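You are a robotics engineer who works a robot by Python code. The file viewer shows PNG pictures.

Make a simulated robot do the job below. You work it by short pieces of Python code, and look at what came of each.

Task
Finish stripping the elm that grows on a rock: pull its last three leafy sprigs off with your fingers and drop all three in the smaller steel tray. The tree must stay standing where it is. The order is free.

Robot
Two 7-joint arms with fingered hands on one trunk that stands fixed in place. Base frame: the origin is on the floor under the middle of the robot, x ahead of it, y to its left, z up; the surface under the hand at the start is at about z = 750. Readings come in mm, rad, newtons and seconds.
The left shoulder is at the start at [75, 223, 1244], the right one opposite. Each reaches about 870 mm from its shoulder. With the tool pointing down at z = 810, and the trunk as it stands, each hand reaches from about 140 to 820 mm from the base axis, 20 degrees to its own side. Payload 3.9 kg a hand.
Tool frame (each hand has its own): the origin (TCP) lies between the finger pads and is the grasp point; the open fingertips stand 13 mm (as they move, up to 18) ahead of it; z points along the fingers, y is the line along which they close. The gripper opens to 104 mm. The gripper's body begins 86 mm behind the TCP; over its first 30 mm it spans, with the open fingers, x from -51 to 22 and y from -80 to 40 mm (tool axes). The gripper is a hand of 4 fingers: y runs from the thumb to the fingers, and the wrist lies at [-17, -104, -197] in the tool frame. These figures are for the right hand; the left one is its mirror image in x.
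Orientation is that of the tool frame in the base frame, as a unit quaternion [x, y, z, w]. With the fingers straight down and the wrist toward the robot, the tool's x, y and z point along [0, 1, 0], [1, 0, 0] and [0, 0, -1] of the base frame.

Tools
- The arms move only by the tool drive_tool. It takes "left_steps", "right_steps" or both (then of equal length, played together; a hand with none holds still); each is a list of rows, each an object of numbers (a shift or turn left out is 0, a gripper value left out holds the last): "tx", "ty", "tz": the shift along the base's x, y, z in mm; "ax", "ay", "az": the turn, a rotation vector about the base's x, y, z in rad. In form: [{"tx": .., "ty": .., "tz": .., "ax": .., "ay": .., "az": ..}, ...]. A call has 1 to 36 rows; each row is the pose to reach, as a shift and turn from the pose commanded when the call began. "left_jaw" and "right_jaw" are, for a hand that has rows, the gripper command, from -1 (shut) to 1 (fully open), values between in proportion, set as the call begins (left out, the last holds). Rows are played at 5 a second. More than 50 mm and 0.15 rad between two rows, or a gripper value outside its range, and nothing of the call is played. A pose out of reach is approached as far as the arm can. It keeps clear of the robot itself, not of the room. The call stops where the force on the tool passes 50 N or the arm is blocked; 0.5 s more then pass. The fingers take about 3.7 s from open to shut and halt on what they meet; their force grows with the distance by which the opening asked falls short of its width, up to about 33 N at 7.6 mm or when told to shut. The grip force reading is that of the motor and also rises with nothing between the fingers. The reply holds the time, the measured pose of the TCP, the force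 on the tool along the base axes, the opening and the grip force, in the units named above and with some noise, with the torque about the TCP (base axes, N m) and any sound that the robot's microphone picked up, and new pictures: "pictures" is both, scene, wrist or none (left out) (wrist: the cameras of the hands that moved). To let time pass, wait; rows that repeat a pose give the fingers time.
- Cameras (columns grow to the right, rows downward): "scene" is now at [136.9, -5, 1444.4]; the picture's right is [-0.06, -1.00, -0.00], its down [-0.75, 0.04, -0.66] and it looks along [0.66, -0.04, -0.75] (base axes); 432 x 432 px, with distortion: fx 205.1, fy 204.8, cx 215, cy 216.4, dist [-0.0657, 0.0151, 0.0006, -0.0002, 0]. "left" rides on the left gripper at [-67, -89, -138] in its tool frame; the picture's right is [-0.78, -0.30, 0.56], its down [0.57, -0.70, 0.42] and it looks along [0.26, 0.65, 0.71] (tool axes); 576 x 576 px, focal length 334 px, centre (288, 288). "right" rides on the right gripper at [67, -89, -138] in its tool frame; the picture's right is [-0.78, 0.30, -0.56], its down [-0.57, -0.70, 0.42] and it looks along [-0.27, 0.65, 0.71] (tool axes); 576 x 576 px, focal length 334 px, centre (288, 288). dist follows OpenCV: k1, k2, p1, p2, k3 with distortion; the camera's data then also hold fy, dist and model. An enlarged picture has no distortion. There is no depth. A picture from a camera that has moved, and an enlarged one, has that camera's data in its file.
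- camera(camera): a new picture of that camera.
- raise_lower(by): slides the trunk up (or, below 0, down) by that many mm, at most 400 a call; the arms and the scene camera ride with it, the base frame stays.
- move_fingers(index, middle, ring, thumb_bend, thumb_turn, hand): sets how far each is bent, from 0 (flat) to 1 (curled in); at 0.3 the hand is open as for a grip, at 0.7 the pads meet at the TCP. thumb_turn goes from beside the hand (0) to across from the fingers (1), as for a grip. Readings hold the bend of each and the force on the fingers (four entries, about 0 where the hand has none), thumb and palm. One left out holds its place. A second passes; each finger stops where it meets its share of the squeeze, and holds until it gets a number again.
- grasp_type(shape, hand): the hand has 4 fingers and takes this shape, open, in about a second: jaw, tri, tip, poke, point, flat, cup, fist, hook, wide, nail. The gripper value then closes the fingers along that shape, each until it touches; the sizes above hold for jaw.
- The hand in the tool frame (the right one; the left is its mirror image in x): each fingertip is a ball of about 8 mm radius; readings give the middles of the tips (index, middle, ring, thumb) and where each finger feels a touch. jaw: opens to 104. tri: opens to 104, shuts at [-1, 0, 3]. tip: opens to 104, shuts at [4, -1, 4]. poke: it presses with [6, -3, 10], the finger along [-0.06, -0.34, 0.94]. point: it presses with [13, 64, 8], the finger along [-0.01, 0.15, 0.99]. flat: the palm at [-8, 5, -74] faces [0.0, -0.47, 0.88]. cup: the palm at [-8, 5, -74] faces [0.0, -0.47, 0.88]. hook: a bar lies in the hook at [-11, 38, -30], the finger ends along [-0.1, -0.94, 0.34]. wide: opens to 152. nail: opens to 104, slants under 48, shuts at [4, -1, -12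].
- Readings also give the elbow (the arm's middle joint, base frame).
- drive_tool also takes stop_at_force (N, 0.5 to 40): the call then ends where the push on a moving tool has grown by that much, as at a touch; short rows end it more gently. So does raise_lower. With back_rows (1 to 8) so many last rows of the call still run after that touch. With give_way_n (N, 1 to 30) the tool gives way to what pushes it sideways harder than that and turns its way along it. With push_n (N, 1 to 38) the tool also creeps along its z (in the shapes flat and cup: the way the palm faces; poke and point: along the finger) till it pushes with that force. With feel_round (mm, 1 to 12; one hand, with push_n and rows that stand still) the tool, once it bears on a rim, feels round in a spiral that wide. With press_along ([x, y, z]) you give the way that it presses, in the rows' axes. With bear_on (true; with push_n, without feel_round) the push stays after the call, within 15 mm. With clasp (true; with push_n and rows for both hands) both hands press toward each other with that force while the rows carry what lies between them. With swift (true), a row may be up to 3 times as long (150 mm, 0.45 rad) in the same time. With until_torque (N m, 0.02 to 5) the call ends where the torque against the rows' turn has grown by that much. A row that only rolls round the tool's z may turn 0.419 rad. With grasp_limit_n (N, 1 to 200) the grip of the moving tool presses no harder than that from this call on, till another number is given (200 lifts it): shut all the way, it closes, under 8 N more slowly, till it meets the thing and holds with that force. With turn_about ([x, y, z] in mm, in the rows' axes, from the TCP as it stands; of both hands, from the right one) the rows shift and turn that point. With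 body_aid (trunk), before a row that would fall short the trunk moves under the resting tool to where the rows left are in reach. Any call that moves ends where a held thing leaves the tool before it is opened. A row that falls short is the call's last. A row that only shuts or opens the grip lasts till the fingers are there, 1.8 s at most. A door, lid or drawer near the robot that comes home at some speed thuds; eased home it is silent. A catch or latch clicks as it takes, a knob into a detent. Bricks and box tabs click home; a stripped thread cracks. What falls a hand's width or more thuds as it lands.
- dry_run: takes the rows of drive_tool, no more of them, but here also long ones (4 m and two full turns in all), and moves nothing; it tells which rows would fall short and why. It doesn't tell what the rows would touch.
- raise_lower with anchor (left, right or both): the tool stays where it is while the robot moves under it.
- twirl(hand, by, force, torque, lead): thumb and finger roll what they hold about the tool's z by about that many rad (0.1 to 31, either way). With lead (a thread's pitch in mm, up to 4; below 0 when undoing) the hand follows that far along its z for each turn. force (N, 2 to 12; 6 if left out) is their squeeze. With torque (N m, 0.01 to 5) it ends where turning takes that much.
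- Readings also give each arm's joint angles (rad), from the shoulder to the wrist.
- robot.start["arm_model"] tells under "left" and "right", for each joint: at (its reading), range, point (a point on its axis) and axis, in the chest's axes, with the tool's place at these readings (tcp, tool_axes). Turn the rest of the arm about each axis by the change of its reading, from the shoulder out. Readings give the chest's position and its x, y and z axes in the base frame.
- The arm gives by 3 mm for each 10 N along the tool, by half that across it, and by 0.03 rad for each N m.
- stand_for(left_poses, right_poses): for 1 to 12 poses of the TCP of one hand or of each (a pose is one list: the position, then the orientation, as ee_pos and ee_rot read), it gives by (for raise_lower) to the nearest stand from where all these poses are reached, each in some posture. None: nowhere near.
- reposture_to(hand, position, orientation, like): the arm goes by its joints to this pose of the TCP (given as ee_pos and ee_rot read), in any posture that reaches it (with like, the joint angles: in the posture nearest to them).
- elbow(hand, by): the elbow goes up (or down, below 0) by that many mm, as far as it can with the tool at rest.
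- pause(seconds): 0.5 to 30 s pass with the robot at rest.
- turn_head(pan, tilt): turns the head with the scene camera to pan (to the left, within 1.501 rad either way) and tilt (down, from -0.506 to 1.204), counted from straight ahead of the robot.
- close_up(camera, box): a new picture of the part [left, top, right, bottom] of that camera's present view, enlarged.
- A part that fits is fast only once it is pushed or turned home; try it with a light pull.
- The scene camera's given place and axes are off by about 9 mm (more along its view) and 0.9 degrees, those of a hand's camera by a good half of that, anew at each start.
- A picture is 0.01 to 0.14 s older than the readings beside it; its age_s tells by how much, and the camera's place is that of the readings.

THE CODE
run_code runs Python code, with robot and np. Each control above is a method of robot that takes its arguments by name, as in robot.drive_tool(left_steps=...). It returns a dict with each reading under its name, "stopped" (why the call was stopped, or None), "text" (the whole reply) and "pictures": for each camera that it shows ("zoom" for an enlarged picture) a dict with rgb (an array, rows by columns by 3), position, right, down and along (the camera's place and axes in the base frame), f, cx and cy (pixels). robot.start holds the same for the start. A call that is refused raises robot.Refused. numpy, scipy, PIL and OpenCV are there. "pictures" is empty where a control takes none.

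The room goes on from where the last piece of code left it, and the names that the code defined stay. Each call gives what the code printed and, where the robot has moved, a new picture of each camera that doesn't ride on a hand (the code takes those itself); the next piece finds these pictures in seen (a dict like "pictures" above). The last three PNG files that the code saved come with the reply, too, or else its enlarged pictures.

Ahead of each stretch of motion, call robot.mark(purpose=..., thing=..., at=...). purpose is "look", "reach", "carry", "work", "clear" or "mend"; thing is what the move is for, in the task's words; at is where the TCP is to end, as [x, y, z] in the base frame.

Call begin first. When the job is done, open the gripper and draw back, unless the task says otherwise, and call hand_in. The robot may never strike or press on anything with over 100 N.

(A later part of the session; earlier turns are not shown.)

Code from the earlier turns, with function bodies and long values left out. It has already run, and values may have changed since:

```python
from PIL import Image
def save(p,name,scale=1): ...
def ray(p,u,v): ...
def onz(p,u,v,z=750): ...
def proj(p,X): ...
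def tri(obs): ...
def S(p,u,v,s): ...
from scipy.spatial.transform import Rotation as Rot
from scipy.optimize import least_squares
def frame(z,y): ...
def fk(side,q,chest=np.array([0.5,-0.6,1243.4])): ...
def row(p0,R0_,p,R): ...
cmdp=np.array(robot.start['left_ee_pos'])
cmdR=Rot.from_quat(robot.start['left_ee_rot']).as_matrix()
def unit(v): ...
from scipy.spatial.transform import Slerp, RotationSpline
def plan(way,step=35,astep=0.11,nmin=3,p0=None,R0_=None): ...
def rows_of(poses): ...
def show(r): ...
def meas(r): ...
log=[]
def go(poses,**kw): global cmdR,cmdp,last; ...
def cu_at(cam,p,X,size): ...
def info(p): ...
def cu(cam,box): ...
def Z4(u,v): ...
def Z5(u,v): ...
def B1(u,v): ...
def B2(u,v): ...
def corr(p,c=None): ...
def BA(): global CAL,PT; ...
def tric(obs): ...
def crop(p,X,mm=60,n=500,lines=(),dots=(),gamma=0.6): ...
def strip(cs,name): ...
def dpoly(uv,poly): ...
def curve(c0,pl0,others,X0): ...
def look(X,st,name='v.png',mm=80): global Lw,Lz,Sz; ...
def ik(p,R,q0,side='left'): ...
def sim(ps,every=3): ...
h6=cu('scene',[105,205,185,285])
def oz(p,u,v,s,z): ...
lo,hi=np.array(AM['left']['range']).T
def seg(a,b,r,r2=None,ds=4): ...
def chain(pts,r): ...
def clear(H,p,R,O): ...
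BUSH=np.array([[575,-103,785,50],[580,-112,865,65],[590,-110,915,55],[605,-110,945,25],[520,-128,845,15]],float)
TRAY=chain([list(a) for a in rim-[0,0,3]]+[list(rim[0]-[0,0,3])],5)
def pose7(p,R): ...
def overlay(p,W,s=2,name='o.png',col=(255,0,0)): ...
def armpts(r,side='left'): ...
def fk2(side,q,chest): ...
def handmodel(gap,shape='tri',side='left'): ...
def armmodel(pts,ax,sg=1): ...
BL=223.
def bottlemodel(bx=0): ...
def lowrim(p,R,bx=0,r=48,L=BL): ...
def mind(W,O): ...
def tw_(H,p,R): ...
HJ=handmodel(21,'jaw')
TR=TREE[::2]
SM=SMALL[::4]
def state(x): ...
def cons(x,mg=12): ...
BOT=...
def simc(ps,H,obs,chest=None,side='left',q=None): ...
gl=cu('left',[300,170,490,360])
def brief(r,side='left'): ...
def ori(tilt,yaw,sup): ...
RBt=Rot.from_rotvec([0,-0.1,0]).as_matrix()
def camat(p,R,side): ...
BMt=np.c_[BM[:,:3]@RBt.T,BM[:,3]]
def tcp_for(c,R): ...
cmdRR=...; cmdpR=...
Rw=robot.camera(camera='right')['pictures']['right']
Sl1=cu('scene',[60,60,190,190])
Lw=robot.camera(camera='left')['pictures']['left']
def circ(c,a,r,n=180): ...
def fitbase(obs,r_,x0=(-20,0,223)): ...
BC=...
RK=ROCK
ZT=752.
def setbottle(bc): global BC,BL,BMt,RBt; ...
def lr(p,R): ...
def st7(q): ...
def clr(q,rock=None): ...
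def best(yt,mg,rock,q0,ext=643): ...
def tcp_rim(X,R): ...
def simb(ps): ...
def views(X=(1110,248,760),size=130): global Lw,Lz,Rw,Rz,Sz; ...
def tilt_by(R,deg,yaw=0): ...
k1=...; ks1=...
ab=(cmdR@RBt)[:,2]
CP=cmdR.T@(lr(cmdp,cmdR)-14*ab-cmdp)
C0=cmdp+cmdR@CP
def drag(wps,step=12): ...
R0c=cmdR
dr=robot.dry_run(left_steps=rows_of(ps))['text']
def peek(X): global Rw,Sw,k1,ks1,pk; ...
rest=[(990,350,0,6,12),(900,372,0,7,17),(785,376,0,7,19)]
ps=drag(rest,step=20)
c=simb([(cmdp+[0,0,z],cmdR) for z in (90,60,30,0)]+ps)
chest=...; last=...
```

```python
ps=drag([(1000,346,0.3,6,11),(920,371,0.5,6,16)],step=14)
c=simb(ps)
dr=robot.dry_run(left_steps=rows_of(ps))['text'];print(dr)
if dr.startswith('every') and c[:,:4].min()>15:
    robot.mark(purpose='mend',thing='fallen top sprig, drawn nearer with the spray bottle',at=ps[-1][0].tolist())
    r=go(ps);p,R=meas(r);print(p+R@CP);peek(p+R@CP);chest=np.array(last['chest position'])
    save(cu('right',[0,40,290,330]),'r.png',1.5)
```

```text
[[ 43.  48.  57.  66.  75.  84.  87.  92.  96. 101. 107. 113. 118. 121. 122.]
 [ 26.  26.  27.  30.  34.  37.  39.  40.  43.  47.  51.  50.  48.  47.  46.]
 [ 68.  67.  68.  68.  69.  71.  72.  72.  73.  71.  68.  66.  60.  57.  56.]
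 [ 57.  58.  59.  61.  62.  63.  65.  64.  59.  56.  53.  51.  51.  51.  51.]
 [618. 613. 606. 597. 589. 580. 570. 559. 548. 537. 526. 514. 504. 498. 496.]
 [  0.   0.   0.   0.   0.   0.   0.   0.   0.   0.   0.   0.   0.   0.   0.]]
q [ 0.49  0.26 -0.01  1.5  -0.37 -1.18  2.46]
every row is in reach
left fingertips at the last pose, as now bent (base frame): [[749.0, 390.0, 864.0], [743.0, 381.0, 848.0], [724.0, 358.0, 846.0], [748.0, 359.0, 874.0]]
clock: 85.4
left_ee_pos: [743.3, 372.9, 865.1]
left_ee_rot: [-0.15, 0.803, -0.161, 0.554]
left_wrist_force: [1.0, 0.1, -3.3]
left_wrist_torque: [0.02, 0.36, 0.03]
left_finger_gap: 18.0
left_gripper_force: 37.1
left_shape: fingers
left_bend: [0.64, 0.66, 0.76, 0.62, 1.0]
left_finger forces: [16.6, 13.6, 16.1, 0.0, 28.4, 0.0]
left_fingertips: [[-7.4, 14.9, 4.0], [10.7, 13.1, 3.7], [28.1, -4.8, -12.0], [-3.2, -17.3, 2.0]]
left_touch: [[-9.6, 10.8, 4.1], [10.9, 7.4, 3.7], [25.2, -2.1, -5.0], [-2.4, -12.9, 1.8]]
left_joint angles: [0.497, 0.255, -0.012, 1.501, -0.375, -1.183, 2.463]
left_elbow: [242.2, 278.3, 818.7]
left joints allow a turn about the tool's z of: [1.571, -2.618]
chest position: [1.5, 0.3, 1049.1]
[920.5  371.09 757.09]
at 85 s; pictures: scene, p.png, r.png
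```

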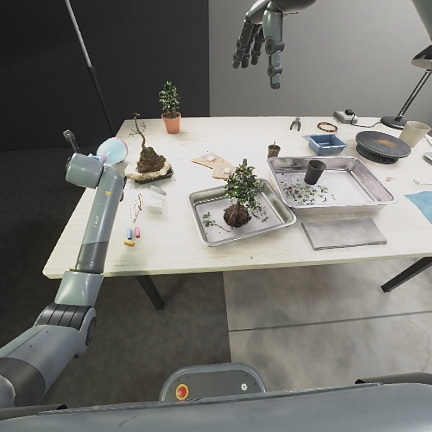

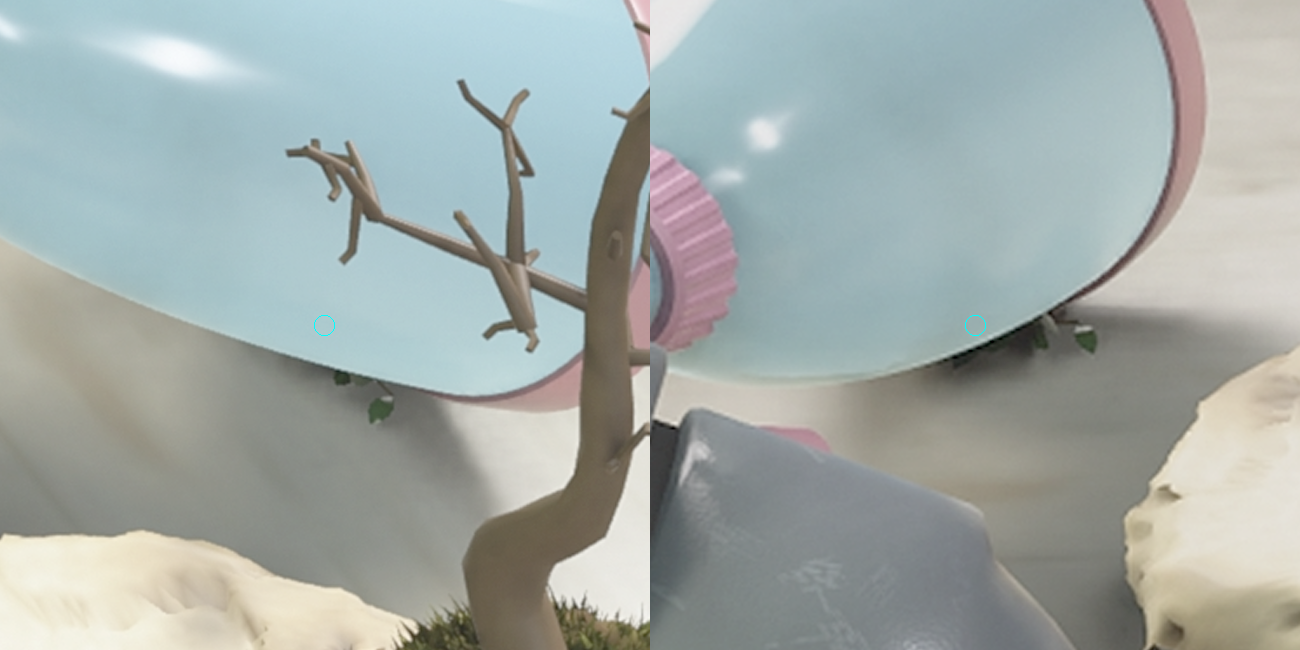

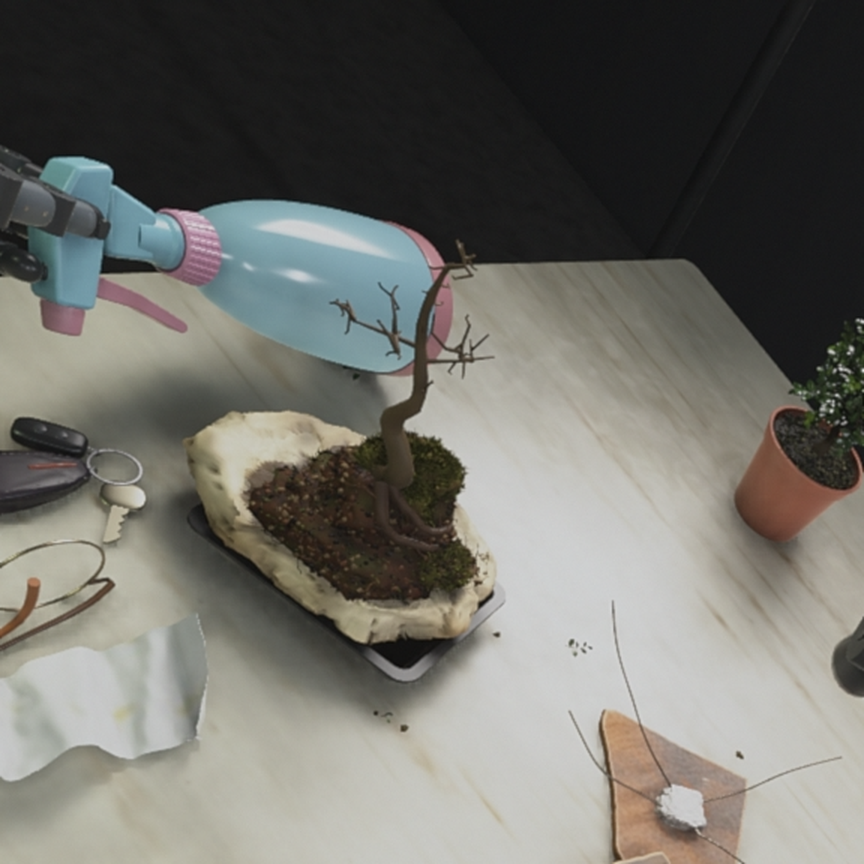

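```python
ps=drag([(775,374,0.3,6,18)],step=16)
c=simb(ps)
dr=robot.dry_run(left_steps=rows_of(ps))['text'];print(dr)
if dr.startswith('every') and c[:,:4].min()>15:
    robot.mark(purpose='mend',thing='fallen top sprig, drawn nearer with the spray bottle',at=ps[-1][0].tolist())
    pe,Re=ps[-1];ps+=[(pe+[0,0,s],Re) for s in (1.5,4,7,12,20,28,32)]
    r=go(ps);p,R=meas(r);print(p+R@CP);peek(np.array([775,370,758.]));chest=np.array(last['chest position'])
    save(cu('right',[0,40,290,330]),'r.png',1.5)
```

```text
[[124. 124. 123. 122. 122. 121. 121. 121. 122. 123. 124. 124.]
 [ 45.  43.  39.  35.  32.  29.  27.  25.  23.  22.  23.  23.]
 [ 54.  50.  46.  45.  47.  48.  46.  48.  43.  38.  35.  34.]
 [ 51.  52.  57.  59.  63.  65.  65.  65.  65.  65.  65.  65.]
 [491. 482. 467. 452. 438. 423. 408. 393. 379. 366. 359. 357.]
 [  0.   0.   0.   0.   0.   0.   0.   0.   0.   0.   0.   0.]]
q [ 0.09  0.19 -0.04  2.07 -0.44 -1.34  2.39]
every row is in reach
left fingertips at the last pose, as now bent (base frame): [[604.0, 387.0, 863.0], [598.0, 377.0, 848.0], [579.0, 354.0, 846.0], [603.0, 356.0, 873.0]]
clock: 89.6
left_ee_pos: [598.2, 370.7, 895.5]
left_ee_rot: [-0.162, 0.802, -0.149, 0.556]
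left_wrist_force: [0.2, 1.0, -2.6]
left_wrist_torque: [0.01, 0.46, -0.01]
left_finger_gap: 18.1
left_gripper_force: 38.4
left_shape: fingers
left_bend: [0.64, 0.66, 0.76, 0.62, 1.0]
left_finger forces: [16.7, 13.5, 17.1, 0.0, 28.7, 0.0]
left_fingertips: [[-7.4, 14.9, 4.0], [10.7, 13.1, 3.7], [28.1, -4.8, -12.0], [-3.2, -17.3, 2.0]]
left_touch: [[-9.3, 10.7, 3.8], [11.1, 8.3, 3.7], [24.7, -1.7, -5.3], [-2.0, -11.7, 2.1]]
left_joint angles: [0.161, 0.209, -0.021, 2.1, -0.414, -1.435, 2.353]
left_elbow: [148.0, 279.2, 776.5]
left joints allow a turn about the tool's z of: [3.142, -1.396]
chest position: [1.3, 0.3, 1048.6]
[775.01 375.5  786.95]
at 90 s; pictures: scene, p.png, r.png
```

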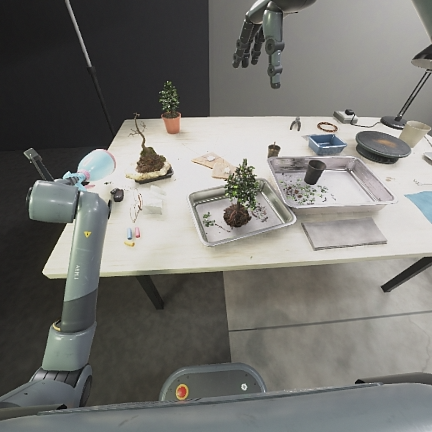

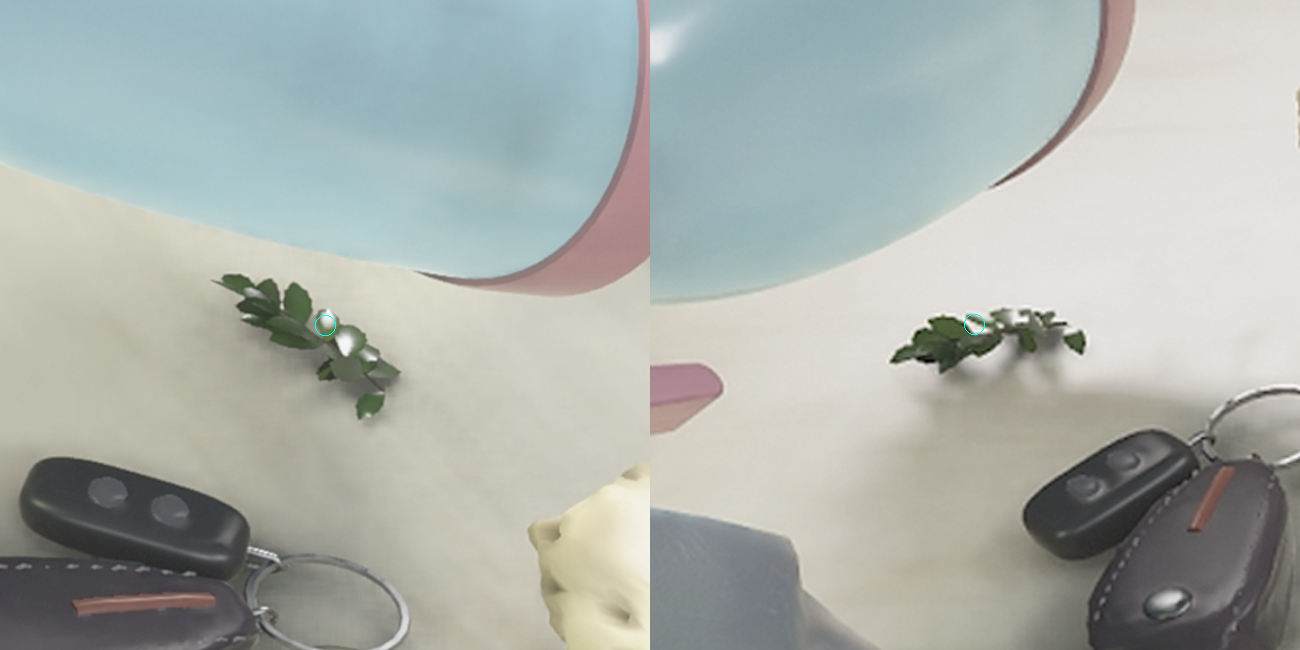

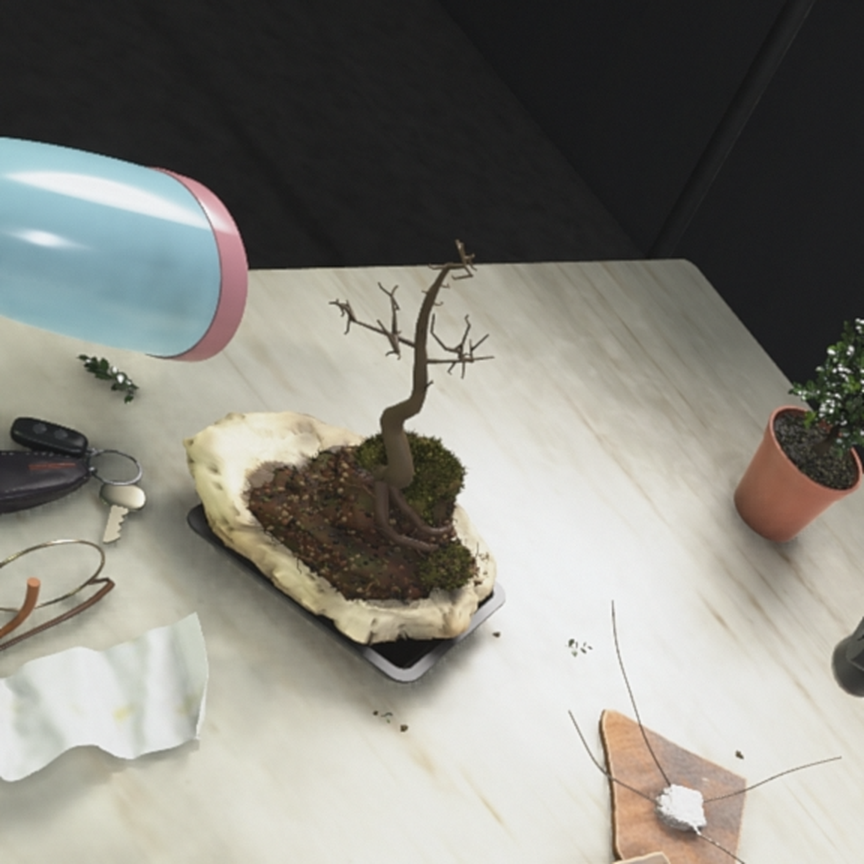

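```python
A,e=tric([(pk[0],212,282),(pk[1],891-650,363)]);print('tip',A,e)
B,e=tric([(pk[0],385,391),(pk[1],1066-650,324)]);print('base',B,e)
aS=unit((A-B)*[1,1,0]);yawS=np.degrees(np.arctan2(-aS[0],aS[1]));GS=(A+B)/2;print(GS,yawS)
def swivel_solutions(p,R,ch,q0):
    out=[]
    for q3 in np.arange(-1.8,1.3,0.3):
        def f(q):
            pp,RR_,_,_=fk2('left',q,ch);return np.r_[pp-p,300*Rot.from_matrix(RR_@R.T).as_rotvec(),50*(q[2]-q3)]
        s=least_squares(f,np.clip(q0,lo+1e-3,hi-1e-3),bounds=(lo,hi))
        if np.linalg.norm(s.fun)<1:
            _,_,pts,ax=fk2('left',s.x,ch);W=np.vstack([armmodel(pts,ax),tw_(handmodel(30),p,R)])
            out.append((round(q3,1),round(mind(W,BOT)),round(mind(W,TR)),pts[3][1:].round().tolist()))
    return out
for X in (GS,np.array([735,388,760.])):
  for yw in (yawS,yawS+15,yawS+40):
    R=frame([0,0,-1],[np.cos(np.radians(yw)),np.sin(np.radians(yw)),0]);p=X+[0,0,6]
    for cz in (1050,1150):
        ch=np.array([1,0,cz]);d=np.linalg.norm(p+R@[17,-104,-197]-ch-[75,223,0])
        if d>647: print(X,round(yw),cz,'far',round(d));continue
        q,e=ik(p-ch+[0.5,-0.6,1243.4],R,np.array([0.7,0.5,-0.2,1.2,0.2,-1.3,1.5]))
        print(X,round(yw),cz,round(d),[(float(a),b,c) for a,b,c,_ in swivel_solutions(p,R,ch,q)])
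```

```text
tip [760.43 380.88 760.29] [0.2, 0.2]
base [777.82 354.16 755.68] [0.4, 0.4]
[769.12 367.52 757.99] 33.057205369675586
[769.12 367.52 757.99] 33 1050 612 [(-1.8, -11, 40), (-1.5, -32, 40), (-1.2, -46, 40), (-0.9, -33, 40), (-0.6, -45, 40), (-0.3, -44, 40), (0.0, -29, 40), (0.3, -5, 40), (0.6, 20, 40), (0.9, 40, 40), (1.2, 47, 40)]
[769.12 367.52 757.99] 33 1150 634 [(-1.8, 6, 40), (-1.5, -9, 40), (-1.2, -26, 40), (-0.9, -40, 40), (-0.6, -43, 40), (-0.3, -38, 40), (0.0, -22, 40), (0.3, -6, 40), (0.6, 6, 40), (0.9, 16, 40), (1.2, 24, 40)]
[769.12 367.52 757.99] 48 1050 622 [(-1.8, -7, 14), (-1.5, -30, 14), (-1.2, -50, 14), (-0.9, -51, 14), (-0.6, -46, 14), (-0.3, -30, 14), (0.0, -12, 14), (0.3, 10, 14), (0.6, 30, 14), (0.9, 41, 14), (1.2, 48, 14)]
[769.12 367.52 757.99] 48 1150 644 [(-1.8, 8, 14), (-1.5, -6, 14), (-1.2, -22, 14), (-0.9, -30, 14), (-0.6, -22, 14), (-0.3, -6, 14), (0.0, 6, 14)]
[769.12 367.52 757.99] 73 1050 far 655
[769.12 367.52 757.99] 73 1150 far 675
[735. 388. 760.] 33 1050 582 [(-1.8, -23, 76), (-1.5, -37, 76), (-1.2, -41, 76), (-0.9, -29, 76), (-0.6, -27, 76), (-0.3, -48, 76), (0.0, -50, 76), (0.3, -21, 76), (0.6, 8, 76), (0.9, 34, 76), (1.2, 46, 76)]
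[735. 388. 760.] 33 1150 605 [(-1.8, -7, 76), (-1.5, -21, 76), (-1.2, -36, 76), (-0.9, -44, 76), (-0.6, -40, 76), (-0.3, -54, 76), (0.0, -30, 76), (0.3, -11, 76), (0.6, 2, 76), (0.9, 16, 76), (1.2, 28, 76)]
[735. 388. 760.] 48 1050 592 [(-1.8, -16, 47), (-1.5, -35, 47), (-1.2, -44, 47), (-0.9, -29, 47), (-0.6, -41, 47), (-0.3, -51, 47), (0.0, -33, 47), (0.3, -4, 47), (0.6, 22, 47), (0.9, 44, 47), (1.2, 59, 47)]
[735. 388. 760.] 48 1150 614 [(-1.8, 0, 47), (-1.5, -15, 47), (-1.2, -34, 47), (-0.9, -46, 47), (-0.6, -48, 47), (-0.3, -34, 47), (0.0, -16, 47), (0.3, -1, 47), (0.6, 13, 47), (0.9, 26, 47), (1.2, 37, 47)]
[735. 388. 760.] 73 1050 623 [(-1.8, -3, 20), (-1.5, -27, 20), (-1.2, -47, 20), (-0.9, -52, 20), (-0.6, -44, 20), (-0.3, -27, 20), (0.0, -9, 20), (0.3, 12, 20), (0.6, 31, 20), (0.9, 42, 20), (1.2, 49, 20)]
[735. 388. 760.] 73 1150 644 [(-1.8, 12, 20), (-1.5, -4, 20), (-1.2, -20, 20), (-0.9, -26, 20), (-0.6, -18, 20), (-0.3, 2, 20)]
at 90 s; pictures: none, as the robot has not moved
```

```python
def Ryaw(yw): return frame([0,0,-1],[np.cos(np.radians(yw)),np.sin(np.radians(yw)),0])
for X in (np.array([720,390,760.]),np.array([680,390,760.])):
  for yw in (15,33):
    R=Ryaw(yw);p=X+[0,0,6];w=p+R@[17,-104,-197]
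    cz=w[2]+np.sqrt(632**2-(w[0]-76)**2-(w[1]-223)**2);ch=np.array([1,0,cz])
    q,e=ik(p-ch+[0.5,-0.6,1243.4],R,np.array([0.7,0.5,-0.2,1.2,0.2,-1.3,1.5]))
    print(X,yw,round(cz),[(float(a),b) for a,b,c,_ in swivel_solutions(p,R,ch,q)])
BOT0=BOT.copy()
for T in ([465,390],[540,392],[745,60]):
    BOT=BOT0+[T[0]-465,T[1]-316,0,0];R=Ryaw(yawS);p=GS+[0,0,6];ch=chest
    q,e=ik(p-ch+[0.5,-0.6,1243.4],R,np.array([0.7,0.5,-0.2,1.2,0.2,-1.3,1.5]))
    print(T,[(float(a),b) for a,b,c,_ in swivel_solutions(p,R,ch,q)])
BOT=BOT0
```

```text
[720. 390. 760.] 15 1253 [(-1.8, -9), (-1.5, -13), (-1.2, -20), (-0.9, -26), (-0.6, -28), (-0.3, -30), (0.0, -27), (0.3, -19), (0.6, -8), (0.9, 4), (1.2, 15)]
[720. 390. 760.] 33 1253 [(-1.8, -5), (-1.5, -14), (-1.2, -22), (-0.9, -29), (-0.6, -35), (-0.3, -35), (0.0, -28), (0.3, -16), (0.6, -5), (0.9, 4), (1.2, 11)]
[680. 390. 760.] 15 1318 [(-1.8, -34), (-1.5, -35), (-1.2, -36), (-0.9, -35), (-0.6, -32), (-0.3, -30), (0.0, -24), (0.3, -15), (0.6, -6), (0.9, 4), (1.2, 13)]
[680. 390. 760.] 33 1318 [(-1.8, -28), (-1.5, -33), (-1.2, -35), (-0.9, -37), (-0.6, -39), (-0.3, -37), (0.0, -30), (0.3, -21), (0.6, -13), (0.9, -7), (1.2, -2)]
[465, 390] [(-1.8, -4), (-1.5, -24), (-1.2, -37), (-0.9, -19), (-0.6, -2), (-0.3, 13), (0.0, 39), (0.3, 66), (0.6, 91), (0.9, 111), (1.2, 120)]
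[540, 392] [(-1.8, -6), (-1.5, -9), (-1.2, -6), (-0.9, 6), (-0.6, 21), (-0.3, 33), (0.0, 50), (0.3, 69), (0.6, 78), (0.9, 78), (1.2, 78)]
[745, 60] [(-1.8, 129), (-1.5, 129), (-1.2, 129), (-0.9, 129), (-0.6, 129), (-0.3, 129), (0.0, 125), (0.3, 121), (0.6, 119), (0.9, 117), (1.2, 117)]
at 90 s; pictures: none, as the robot has not moved
```

```python
print('tissue',[oz(h6,*uv,2,755) for uv in [(612,175),(750,260),(742,322),(716,448)]],*tric([S(gl,392,163,1.5),S(Sl1,709,812,2.5)]),*tric([S(gl,785,262,1.5),S(Sl1,792,980,2.5)]))
setbottle([-22,4,216])
def upright(c,yw):
    R=Ryaw(yw)@RBt.T;return np.array(c,float)-R@BC,R
TMP=np.array([730,55,ZT])
Rm=ori(35,-15,5);
way=[(np.array([735,372,835])-Rm@BC,Rm),upright([655,270,840],35),upright([715,85,835],3),upright(TMP+[0,0,25],0)]
ps=plan(way,step=32,astep=0.11)
print(len(ps));print(np.array([lr(p,R) for p,R in ps])[::2].T.round())
BMs=BMt[:-3]
c=simc(ps,np.vstack([HJ,BMs]),[TR,RK,SM,BUSH,TRAY]);c2=simb(ps)
n=len(ps);pR0=np.array(robot.start['right_ee_pos']);RR0=Rot.from_quat(robot.start['right_ee_rot']).as_matrix()
tt=np.clip(np.arange(1,n+1)/10,0,1);tt=tt*tt*(3-2*tt);SLR=Slerp([0,1],Rot.from_matrix([cmdRR,RR0]))
rr=[row(cmdpR,cmdRR,cmdpR+(pR0-cmdpR)*t,SLR(t).as_matrix()) for t in tt]
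dr=robot.dry_run(left_steps=rows_of(ps),right_steps=rr)['text'];print(dr)
```

```text
tissue [array([740.67, 197.08, 755.  ]), array([692.02, 135.46, 755.  ]), array([660.58, 136.2 , 755.  ]), array([601.29, 141.29, 755.  ])] [716.18 188.48 785.47] [0.7, 0.7] [605.77 140.48 783.43] [0.4, 0.4]
28
[[793. 777. 752. 723. 692. 668. 648. 633. 622. 666. 682. 724. 723. 772.]
 [372. 375. 377. 379. 379. 368. 350. 329. 308. 243. 185. 166.  70.  81.]
 [794. 798. 802. 803. 804. 809. 817. 826. 836. 888. 888. 837. 773. 782.]]
[[106. 108. 109. 110. 112. 114. 117. 122. 125. 124. 122. 117. 112. 107. 103.  99.  96.  94.  81.  71.  69.  70.  78.  92. 108. 108. 106. 105.]
 [ 52.  57.  63.  69.  73.  77.  82.  86.  90.  92.  92.  92.  91.  91.  92.  93.  95.  96.  82.  69.  62.  61.  66.  75.  75.  65.  60.  59.]
 [ 67.  70.  72.  73.  73.  72.  71.  69.  68.  66.  66.  65.  66.  67.  64.  59.  55.  51.  47.  50.  48.  48.  54.  66.  68.  59.  55.  54.]
 [283. 295. 310. 324. 336. 346. 354. 360. 367. 372. 374. 365. 352. 338. 324. 309. 295. 282. 258. 231. 205. 180. 156. 136. 123. 119. 119. 119.]
 [231. 246. 267. 285. 291. 289. 287. 285. 281. 275. 266. 255. 243. 231. 218. 205. 193. 181. 157. 132. 108.  88.  72.  64.  55.  42.  37.  36.]
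 [  0.   0.   0.   0.   0.   0.   0.   0.   0.   0.   0.   0.   0.   0.   0.   0.   0.   0.   0.   0.   0.   0.   0.   0.   0.   0.   0.   0.]]
q [ 1.43  0.48 -0.84  1.2   0.8  -1.58  0.8 ]
[[104. 105. 105. 105. 106. 107. 110. 115. 119. 118. 116. 113. 110. 106. 102.  99.  96.  94.  81.  71.  69.  70.  78.  91. 103. 108. 106. 105.]
 [ 35.  38.  41.  44.  47.  50.  53.  56.  59.  60.  60.  60.  60.  61.  63.  66.  70.  73.  63.  50.  43.  42.  47.  53.  52.  47.  47.  47.]
 [ 67.  68.  68.  67.  65.  59.  53.  47.  41.  37.  33.  30.  30.  31.  31.  25.  20.  16.  10.  14.  11.  11.  20.  35.  41.  37.  37.  37.]
 [102. 113. 115. 117. 121. 124. 126. 128. 131. 134. 155. 174. 190. 204. 217. 229. 240. 248. 249. 250. 253. 256. 260. 264. 261. 249. 234. 229.]
 [350. 352. 356. 363. 371. 381. 392. 403. 413. 423. 435. 448. 462. 477. 492. 508. 524. 540. 546. 552. 560. 570. 580. 592. 600. 599. 599. 599.]
 [  0.   0.   0.   0.   0.   0.   0.   0.   0.   0.   0.   0.   0.   0.   0.   0.   0.   0.   0.   0.   0.   0.   0.   0.   0.   0.   0.   0.]]
q [ 1.43  0.48 -0.84  1.2   0.8  -1.58  0.8 ]
every row is in reach
left fingertips at the last pose, as now bent (base frame): [[747.0, 48.0, 989.0], [745.0, 67.0, 991.0], [727.0, 83.0, 1008.0], [715.0, 52.0, 992.0]]
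right fingertips at the last pose, as now bent (base frame): [[635.0, -175.0, 1146.0], [636.0, -198.0, 1145.0], [636.0, -222.0, 1149.0], [516.0, -187.0, 1148.0]]
at 90 s; pictures: scene
```

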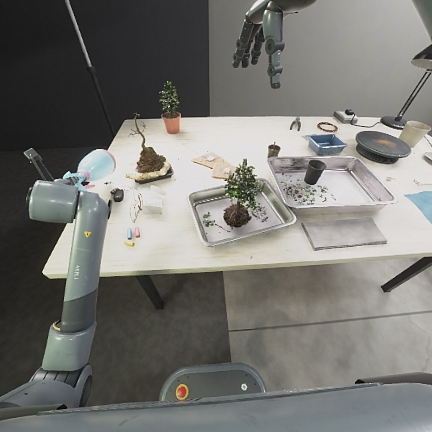

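```python
robot.mark(purpose='mend',thing='spray bottle, set aside till the sprig is picked up',at=(ps[-1][0]-[0,0,25]).tolist())
r=go(ps,right_steps=rr);cmdpR,cmdRR=pR0,RR0;chest=np.array(last['chest position'])
Sw=robot.camera(camera='scene')['pictures']['scene'];Sw['cam']='scene'
Sz=cu_at('scene',Sw,[730,55,860],110);save(Sz,'s.png',2)
Rw=robot.camera(camera='right')['pictures']['right'];Rw['cam']='right';Rz=cu('right',[0,120,220,340]);save(Rz,'r.png',1.5)
Lz=cu('left',[276,276,576,576]);save(Lz,'l.png',1.5)
```

```text
clock: 96.9
left_ee_pos: [731.4, 54.8, 993.2]
left_ee_rot: [0.705, 0.707, 0.029, -0.045]
left_wrist_force: [-0.4, 0.3, -3.5]
left_wrist_torque: [0.03, -0.03, -0.01]
left_finger_gap: 17.5
left_gripper_force: 35.0
left_shape: fingers
left_bend: [0.64, 0.64, 0.74, 0.62, 1.0]
left_finger forces: [17.7, 13.6, 11.8, 0.1, 27.1, 0.0]
left_fingertips: [[-7.4, 14.9, 4.0], [10.9, 13.1, 5.3], [30.1, -1.1, -8.7], [-2.2, -17.1, 2.4]]
left_touch: [[-7.6, 11.1, 3.6], [11.5, 10.1, 4.9], [25.0, -3.6, -1.7], [-1.6, -11.2, 2.4]]
left_joint angles: [1.447, 0.508, -0.89, 1.215, 0.838, -1.562, 0.82]
left_elbow: [379.6, 261.0, 1066.0]
left joints allow a turn about the tool's z of: [1.222, -0.873]
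right joints allow a turn about the tool's z of: [1.745, -0.349]
chest position: [-0.1, 0.3, 1049.9]
at 97 s; pictures: scene, s.png, r.png, l.png
```

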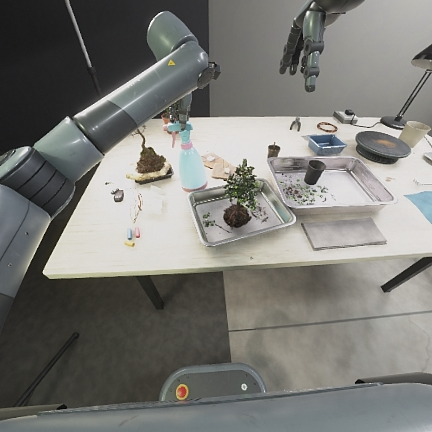

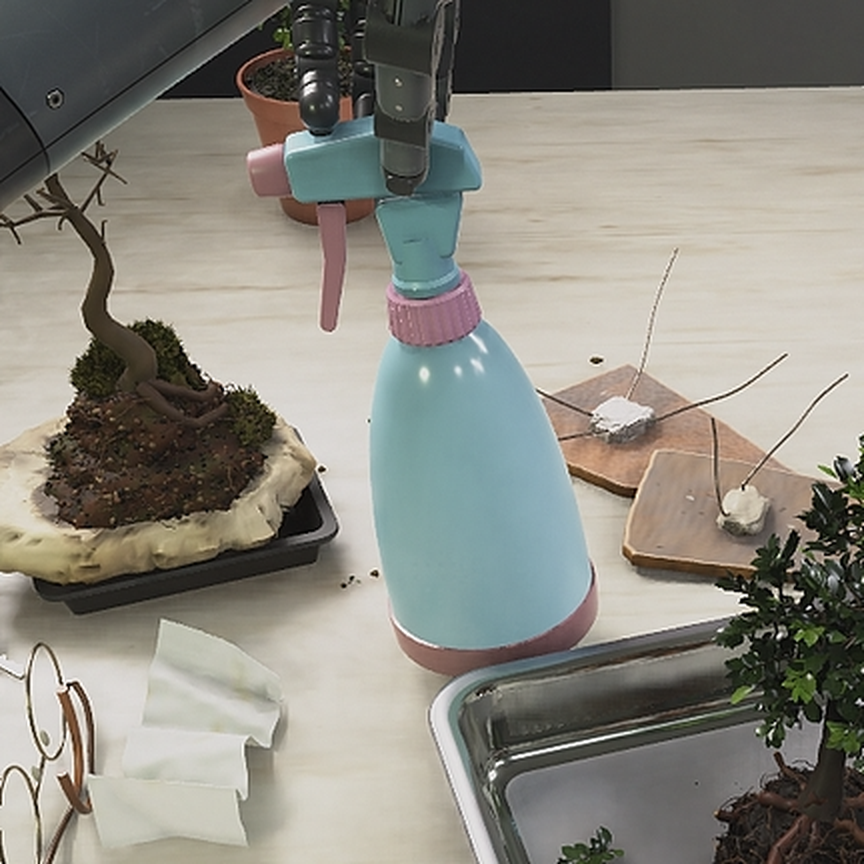

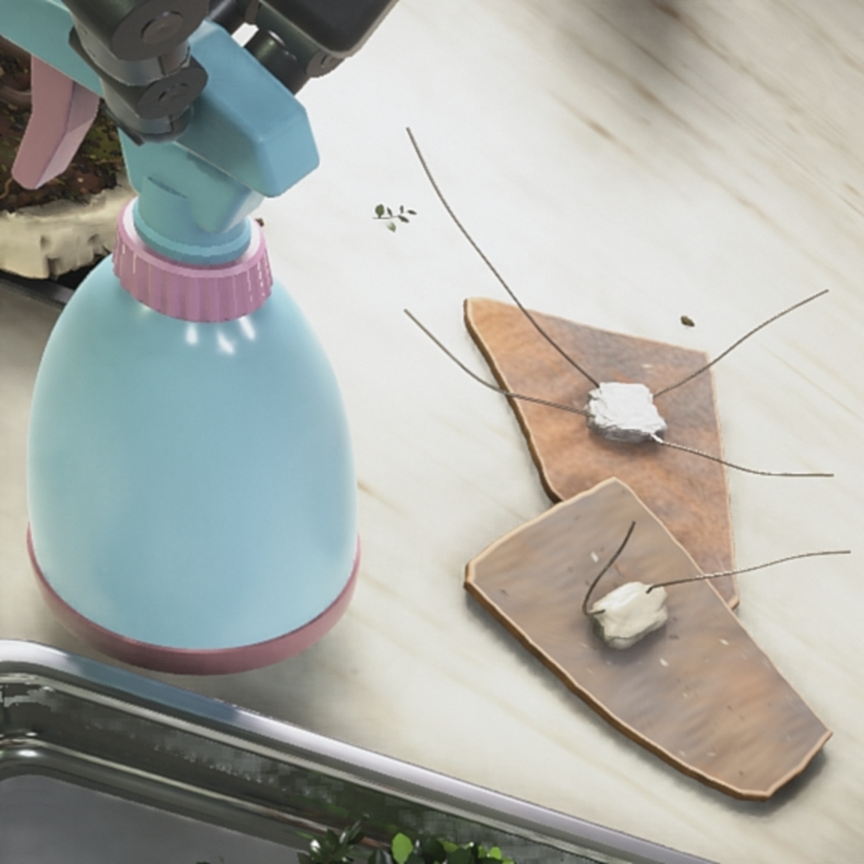

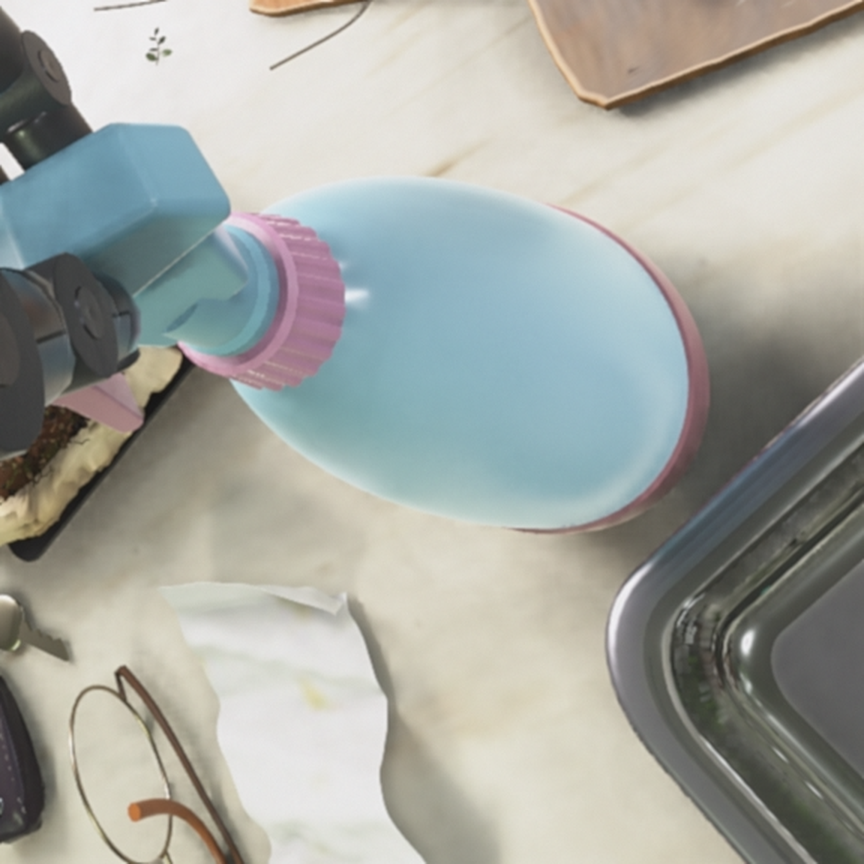

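```python
bc=fitbase([(Sz,2,[(398,645),(420,667),(450,674),(575,645),(597,612)]),(Rz,1.5,[(50,610),(100,650),(160,671),(230,673),(300,652),(342,612)]),(Lz,1.5,[(685,308),(707,370),(705,425),(680,477),(630,518)])],last,(-45,0,212))
setbottle(bc);p,R=meas(last);print('base',p+R@BC)
off=p-cmdp;print(off)
pu,Ru=upright([735,55,ZT],0)
ps=plan([(pu-off+[0,0,12],Ru)],step=8,astep=0.04)+[(pu-off+[0,0,s],Ru) for s in (9,6,4,2,0,-1.5,-3,-4.5,-6)]
print(pu,len(ps))
if 205<BL<225:
    r=go(ps,stop_at_force=2.5);p,R=meas(last);print('base',p+R@BC)
    Sz=cu_at('scene',Sw,[730,55,860],110);save(Sz,'s.png',2);Rz=cu('right',[0,120,220,340]);save(Rz,'r.png',1.5)
```

```text
base in tool [-43.37  -6.69 207.7 ] 212.28882742986448 res [1.8 2.2 0.4 0.  1.2 2.3 2.  1.1 0.6 0.1 0.3 0.2 1.2 1.5 0.9 0.5]
base [720.06  33.34 782.3 ]
[ 0.33  0.11 -0.95]
[735.92  54.38 964.29] 15
STOPPED stopped in row 10 (left hand): the force on the tool changed by as much as was asked; the commanded pose now lies on the row's line, as far along as the tool got
clock: 99.5
left_ee_pos: [736.1, 55.5, 971.2]
left_ee_rot: [0.702, 0.705, 0.081, -0.063]
left_wrist_force: [0.1, 0.2, -1.3]
left_wrist_torque: [0.03, 0.0, 0.01]
left_finger_gap: 17.5
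left_gripper_force: 35.7
left_shape: fingers
left_bend: [0.64, 0.64, 0.74, 0.62, 1.0]
left_finger forces: [17.9, 13.7, 11.7, 0.0, 27.2, 0.0]
left_fingertips: [[-7.4, 14.9, 4.0], [10.9, 13.1, 5.3], [30.1, -1.1, -8.7], [-1.8, -16.0, 2.0]]
left_touch: [[-8.1, 11.3, 4.4], [11.4, 9.2, 5.1], [25.2, -4.6, -0.6], [-0.5, -11.2, 2.2]]
left_joint angles: [1.431, 0.489, -0.963, 1.222, 0.749, -1.543, 0.834]
left_elbow: [379.8, 251.8, 1054.5]
left joints allow a turn about the tool's z of: [1.222, -0.873]
chest position: [-0.4, 0.4, 1049.9]
stopped in row 10 (left hand): the force on the tool changed by as much as was asked; the commanded pose now lies on the row's line, as far along as the tool got
base [734.88  55.1  758.92]
at 99 s; pictures: scene, s.png, r.png
```

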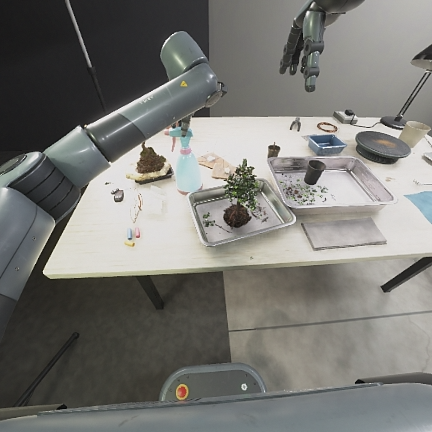

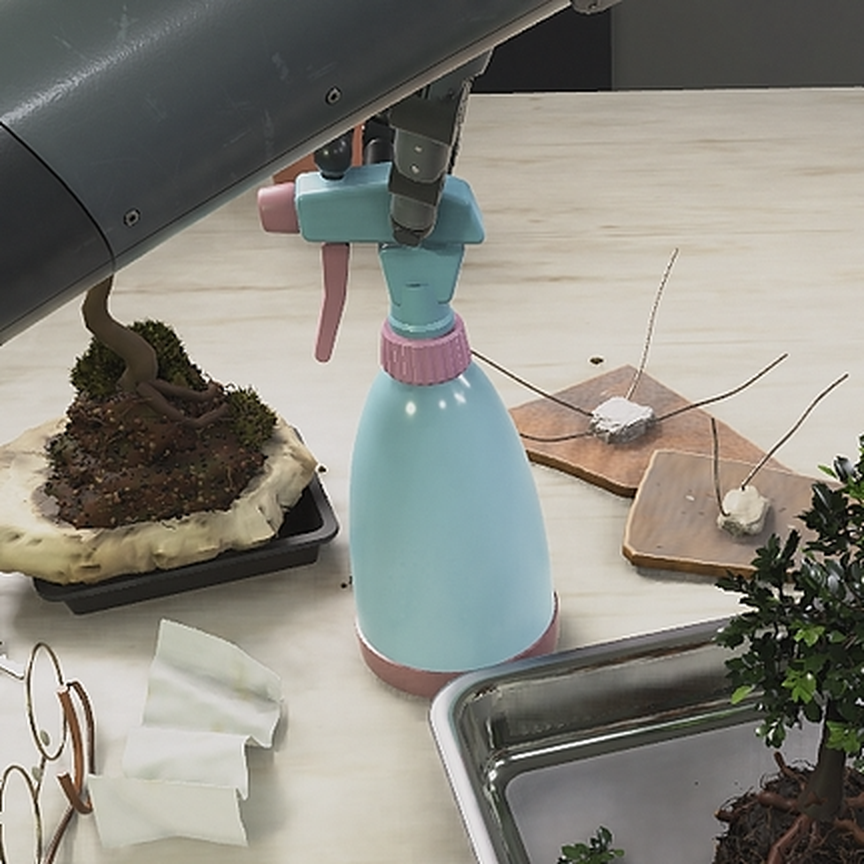

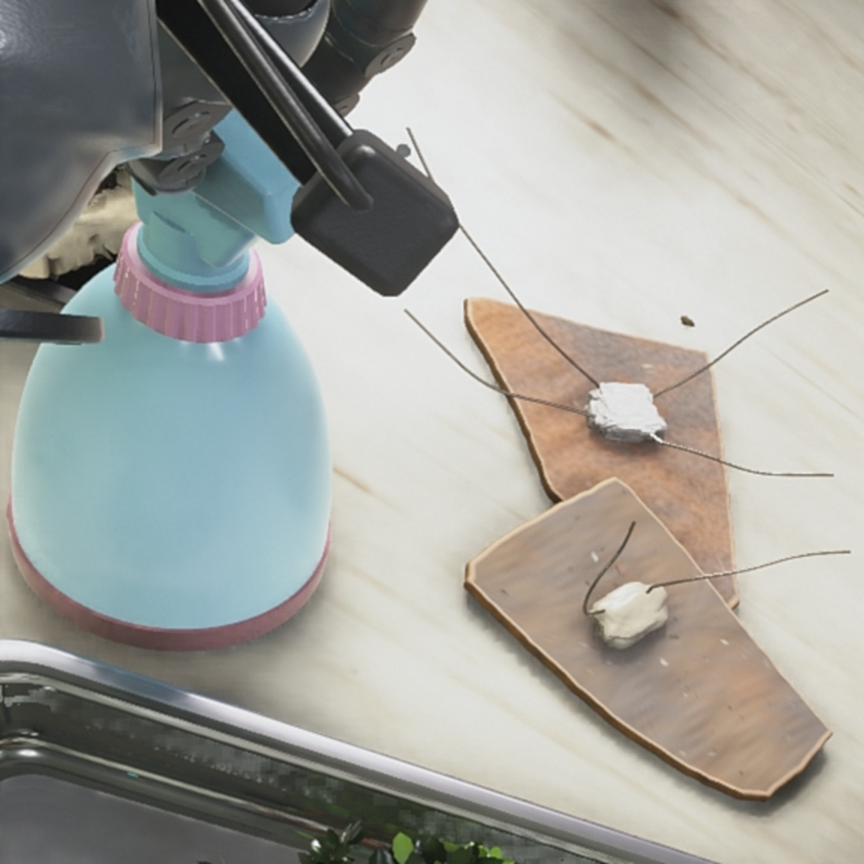

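```python
rtmp=last
robot.mark(purpose='clear',thing='spray bottle',at=(cmdp+[0,0,50]).tolist())
r=robot.move_fingers(ring=0.84,hand='left');last=r;brief(r)
r=robot.grasp_type(shape='nail',hand='left');last=r;show(r)
cmdp,cmdR=meas(r)
Sz=cu_at('scene',Sw,[730,55,860],110);save(Sz,'s.png',2);Szt=Sz
Lzt=cu('left',[230,250,490,510]);save(Lzt,'l.png',1.5)
BOT=BOT0+[735-465,55-316,0,0]
RS=Ryaw(yawS)
way=[(cmdp+[-3,8,45],cmdR),(np.array([690,190,1030]),Ryaw(8)),(np.array([715,350,930]),Ryaw(24)),(GS+[-6,3,75],RS),(GS+[0,0,35],RS)]
ps=plan(way,step=40,astep=0.11);print(len(ps))
c=simc(ps,handmodel(60,'tip'),[BOT,TR,RK,SM])
print(robot.dry_run(left_steps=rows_of(ps+[(GS-[0,0,12],RS)]))['text'])
```

```text
{'bend': [0.64, 0.65, 0.8, 0.62, 1.0], 'finger forces': [17.8, 13.6, 0.1, 0.0, 31.4, 0.1], 'fingertips': [[-7.4, 14.9, 4.0], [10.9, 13.1, 5.3], [28.8, -13.3, -18.2], [-1.9, -17.1, 2.8]], 'touch': [[-9.5, 10.7, 4.2], [10.7, 9.0, 3.4], None, [-1.3, -10.9, 1.4]], 'wrist_torque': [-0.16, -0.01, 0.0]}
clock: 101.2
left_ee_pos: [735.5, 54.9, 972.0]
left_ee_rot: [0.702, 0.705, 0.082, -0.065]
left_wrist_force: [0.2, 0.1, -0.1]
left_wrist_torque: [-0.05, -0.01, -0.01]
left_finger_gap: 92.4
left_gripper_force: 0.1
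left_shape: nail
left_bend: [0.34, 0.91, 0.94, 0.35, 0.98]
left_finger forces: [0.1, 0.0, 0.1, 0.0, 0.0, 0.0]
left_fingertips: [[-12.2, 53.4, 3.9], [10.5, -5.2, -42.0], [30.0, -9.3, -51.6], [0.1, -56.8, 2.4]]
left_joint angles: [1.433, 0.487, -0.965, 1.222, 0.747, -1.545, 0.833]
left_elbow: [378.4, 251.7, 1054.9]
chest position: [-0.3, 0.2, 1049.9]
16
[[ 17.  30.  35.  37.  59.  91. 124. 156. 182. 172. 156. 139. 128. 124. 124. 125.]
 [118. 125. 116.  97.  81.  74.  76.  81.  83.  97. 110. 110.  72.  47.  37.  35.]
 [175. 189. 187. 178. 173. 169. 162. 156. 153. 149. 128. 104.  82.  62.  54.  52.]
 [203. 223. 229. 225. 223. 224. 212. 195. 179. 161. 137. 105.  77.  52.  39.  35.]
 [  0.   0.   0.   0.   0.   0.   0.   0.   0.   0.   0.   0.   0.   0.   0.   0.]]
q [ 1.    0.76 -0.81  1.02  0.64 -1.2   1.02]
every row is in reach
left fingertips at the last pose, as now bent (base frame): [[825.0, 389.0, 744.0], [760.0, 374.0, 793.0], [747.0, 389.0, 801.0], [719.0, 334.0, 746.0]]
at 102 s; pictures: scene, s.png, l.png
```

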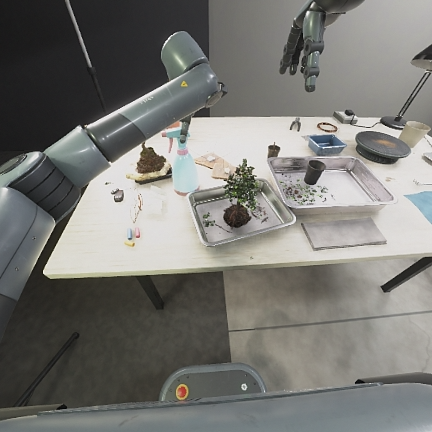

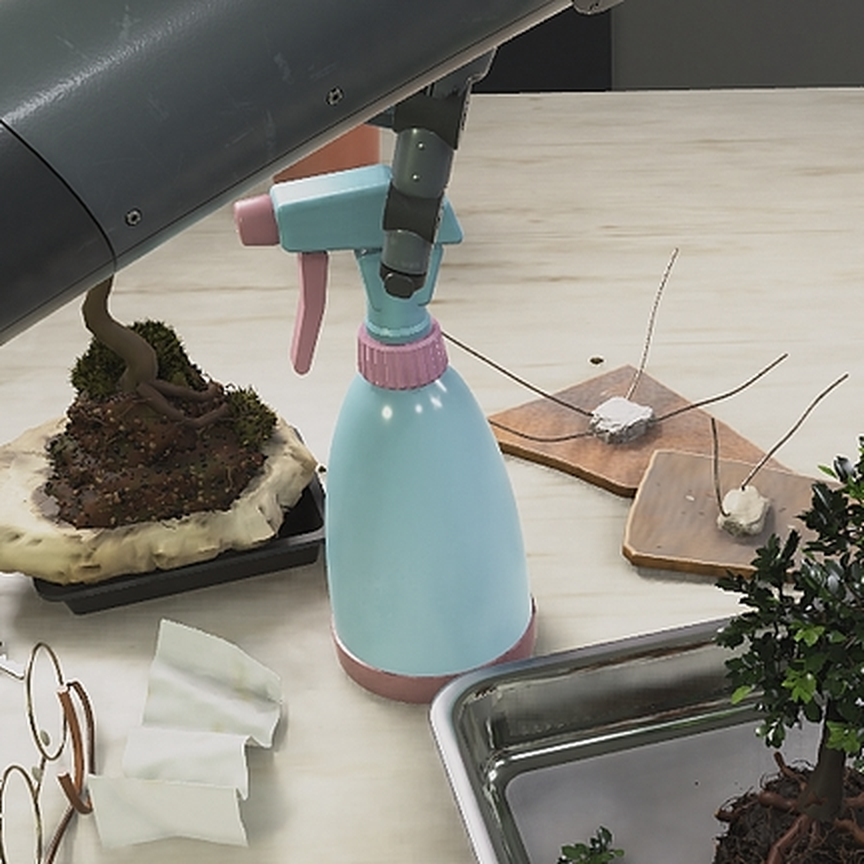

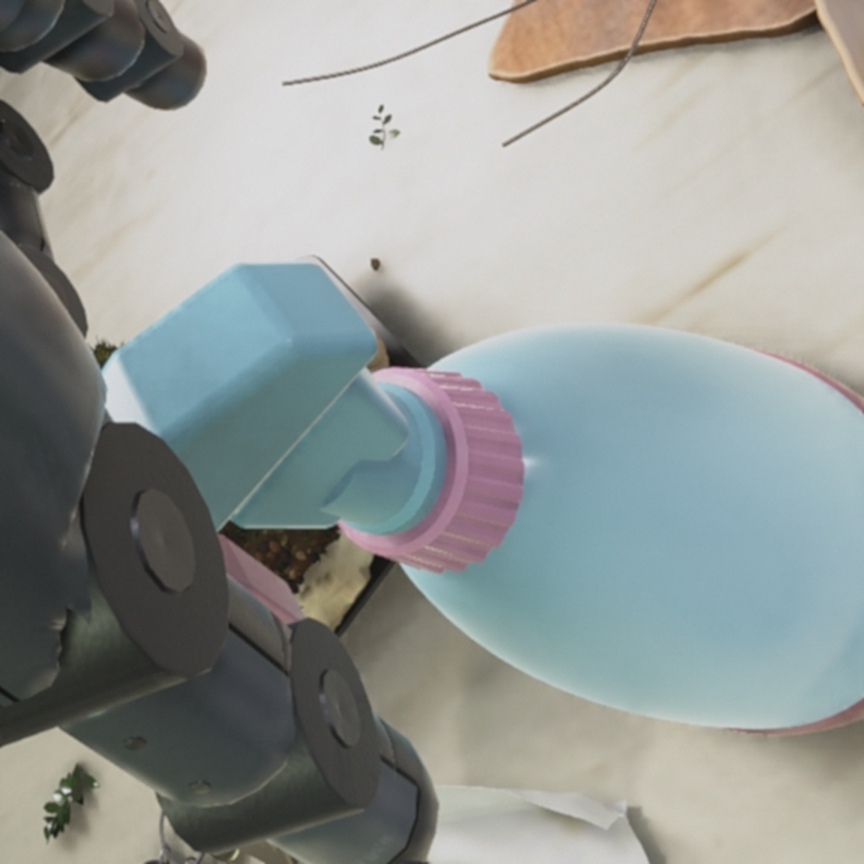

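```python
way[0]=(cmdp+[-2,4,50],cmdR);way[1]=(np.array([690,190,1040]),Ryaw(8))
ps=plan(way,step=40,astep=0.11)
robot.mark(purpose='reach',thing='fallen top sprig',at=(GS-[0,0,8]).tolist())
r=go(ps,left_jaw=-0.38);chest=np.array(last['chest position'])
PIN=(np.array(r['left_fingertips'][0])+np.array(r['left_fingertips'][3]))/2
look(GS,[np.array([A,B])],mm=130);Lzs=Lz;Szs=Sz
save(Lw,'l.png',1.5)
Szt=cu_at('scene',Sw,[730,55,860],110);Rzt=cu('right',[0,90,220,310])
Image.fromarray(np.hstack([Rzt['rgb'],np.array(Image.fromarray(Szt['rgb'].astype(np.uint8)).resize((576,576),Image.LANCZOS))]).astype(np.uint8)).resize((1440,720),Image.LANCZOS).save('b.png')
```

```text
clock: 105.3
left_ee_pos: [768.8, 367.8, 793.6]
left_ee_rot: [0.477, 0.879, 0.0, 0.001]
left_wrist_force: [0.2, -0.4, -0.1]
left_wrist_torque: [-0.03, -0.03, 0.01]
left_finger_gap: 32.9
left_gripper_force: 0.1
left_shape: nail
left_bend: [0.7, 0.93, 0.95, 0.5, 1.0]
left_finger forces: [0.0, 0.0, 0.0, 0.0, 0.0, 0.0]
left_fingertips: [[-9.2, 23.0, -11.5], [11.1, -4.1, -45.9], [30.6, -7.4, -53.9], [0.1, -26.1, -14.1]]
left_joint angles: [0.991, 0.752, -0.777, 1.023, 0.614, -1.203, 1.011]
left_elbow: [324.0, 358.4, 969.9]
left joints allow a turn about the tool's z of: [1.047, -0.698]
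chest position: [-0.5, 0.3, 1050.3]
pinch at [769.96 363.15 806.41]
at 105 s; pictures: scene, v.png, l.png, b.png
```

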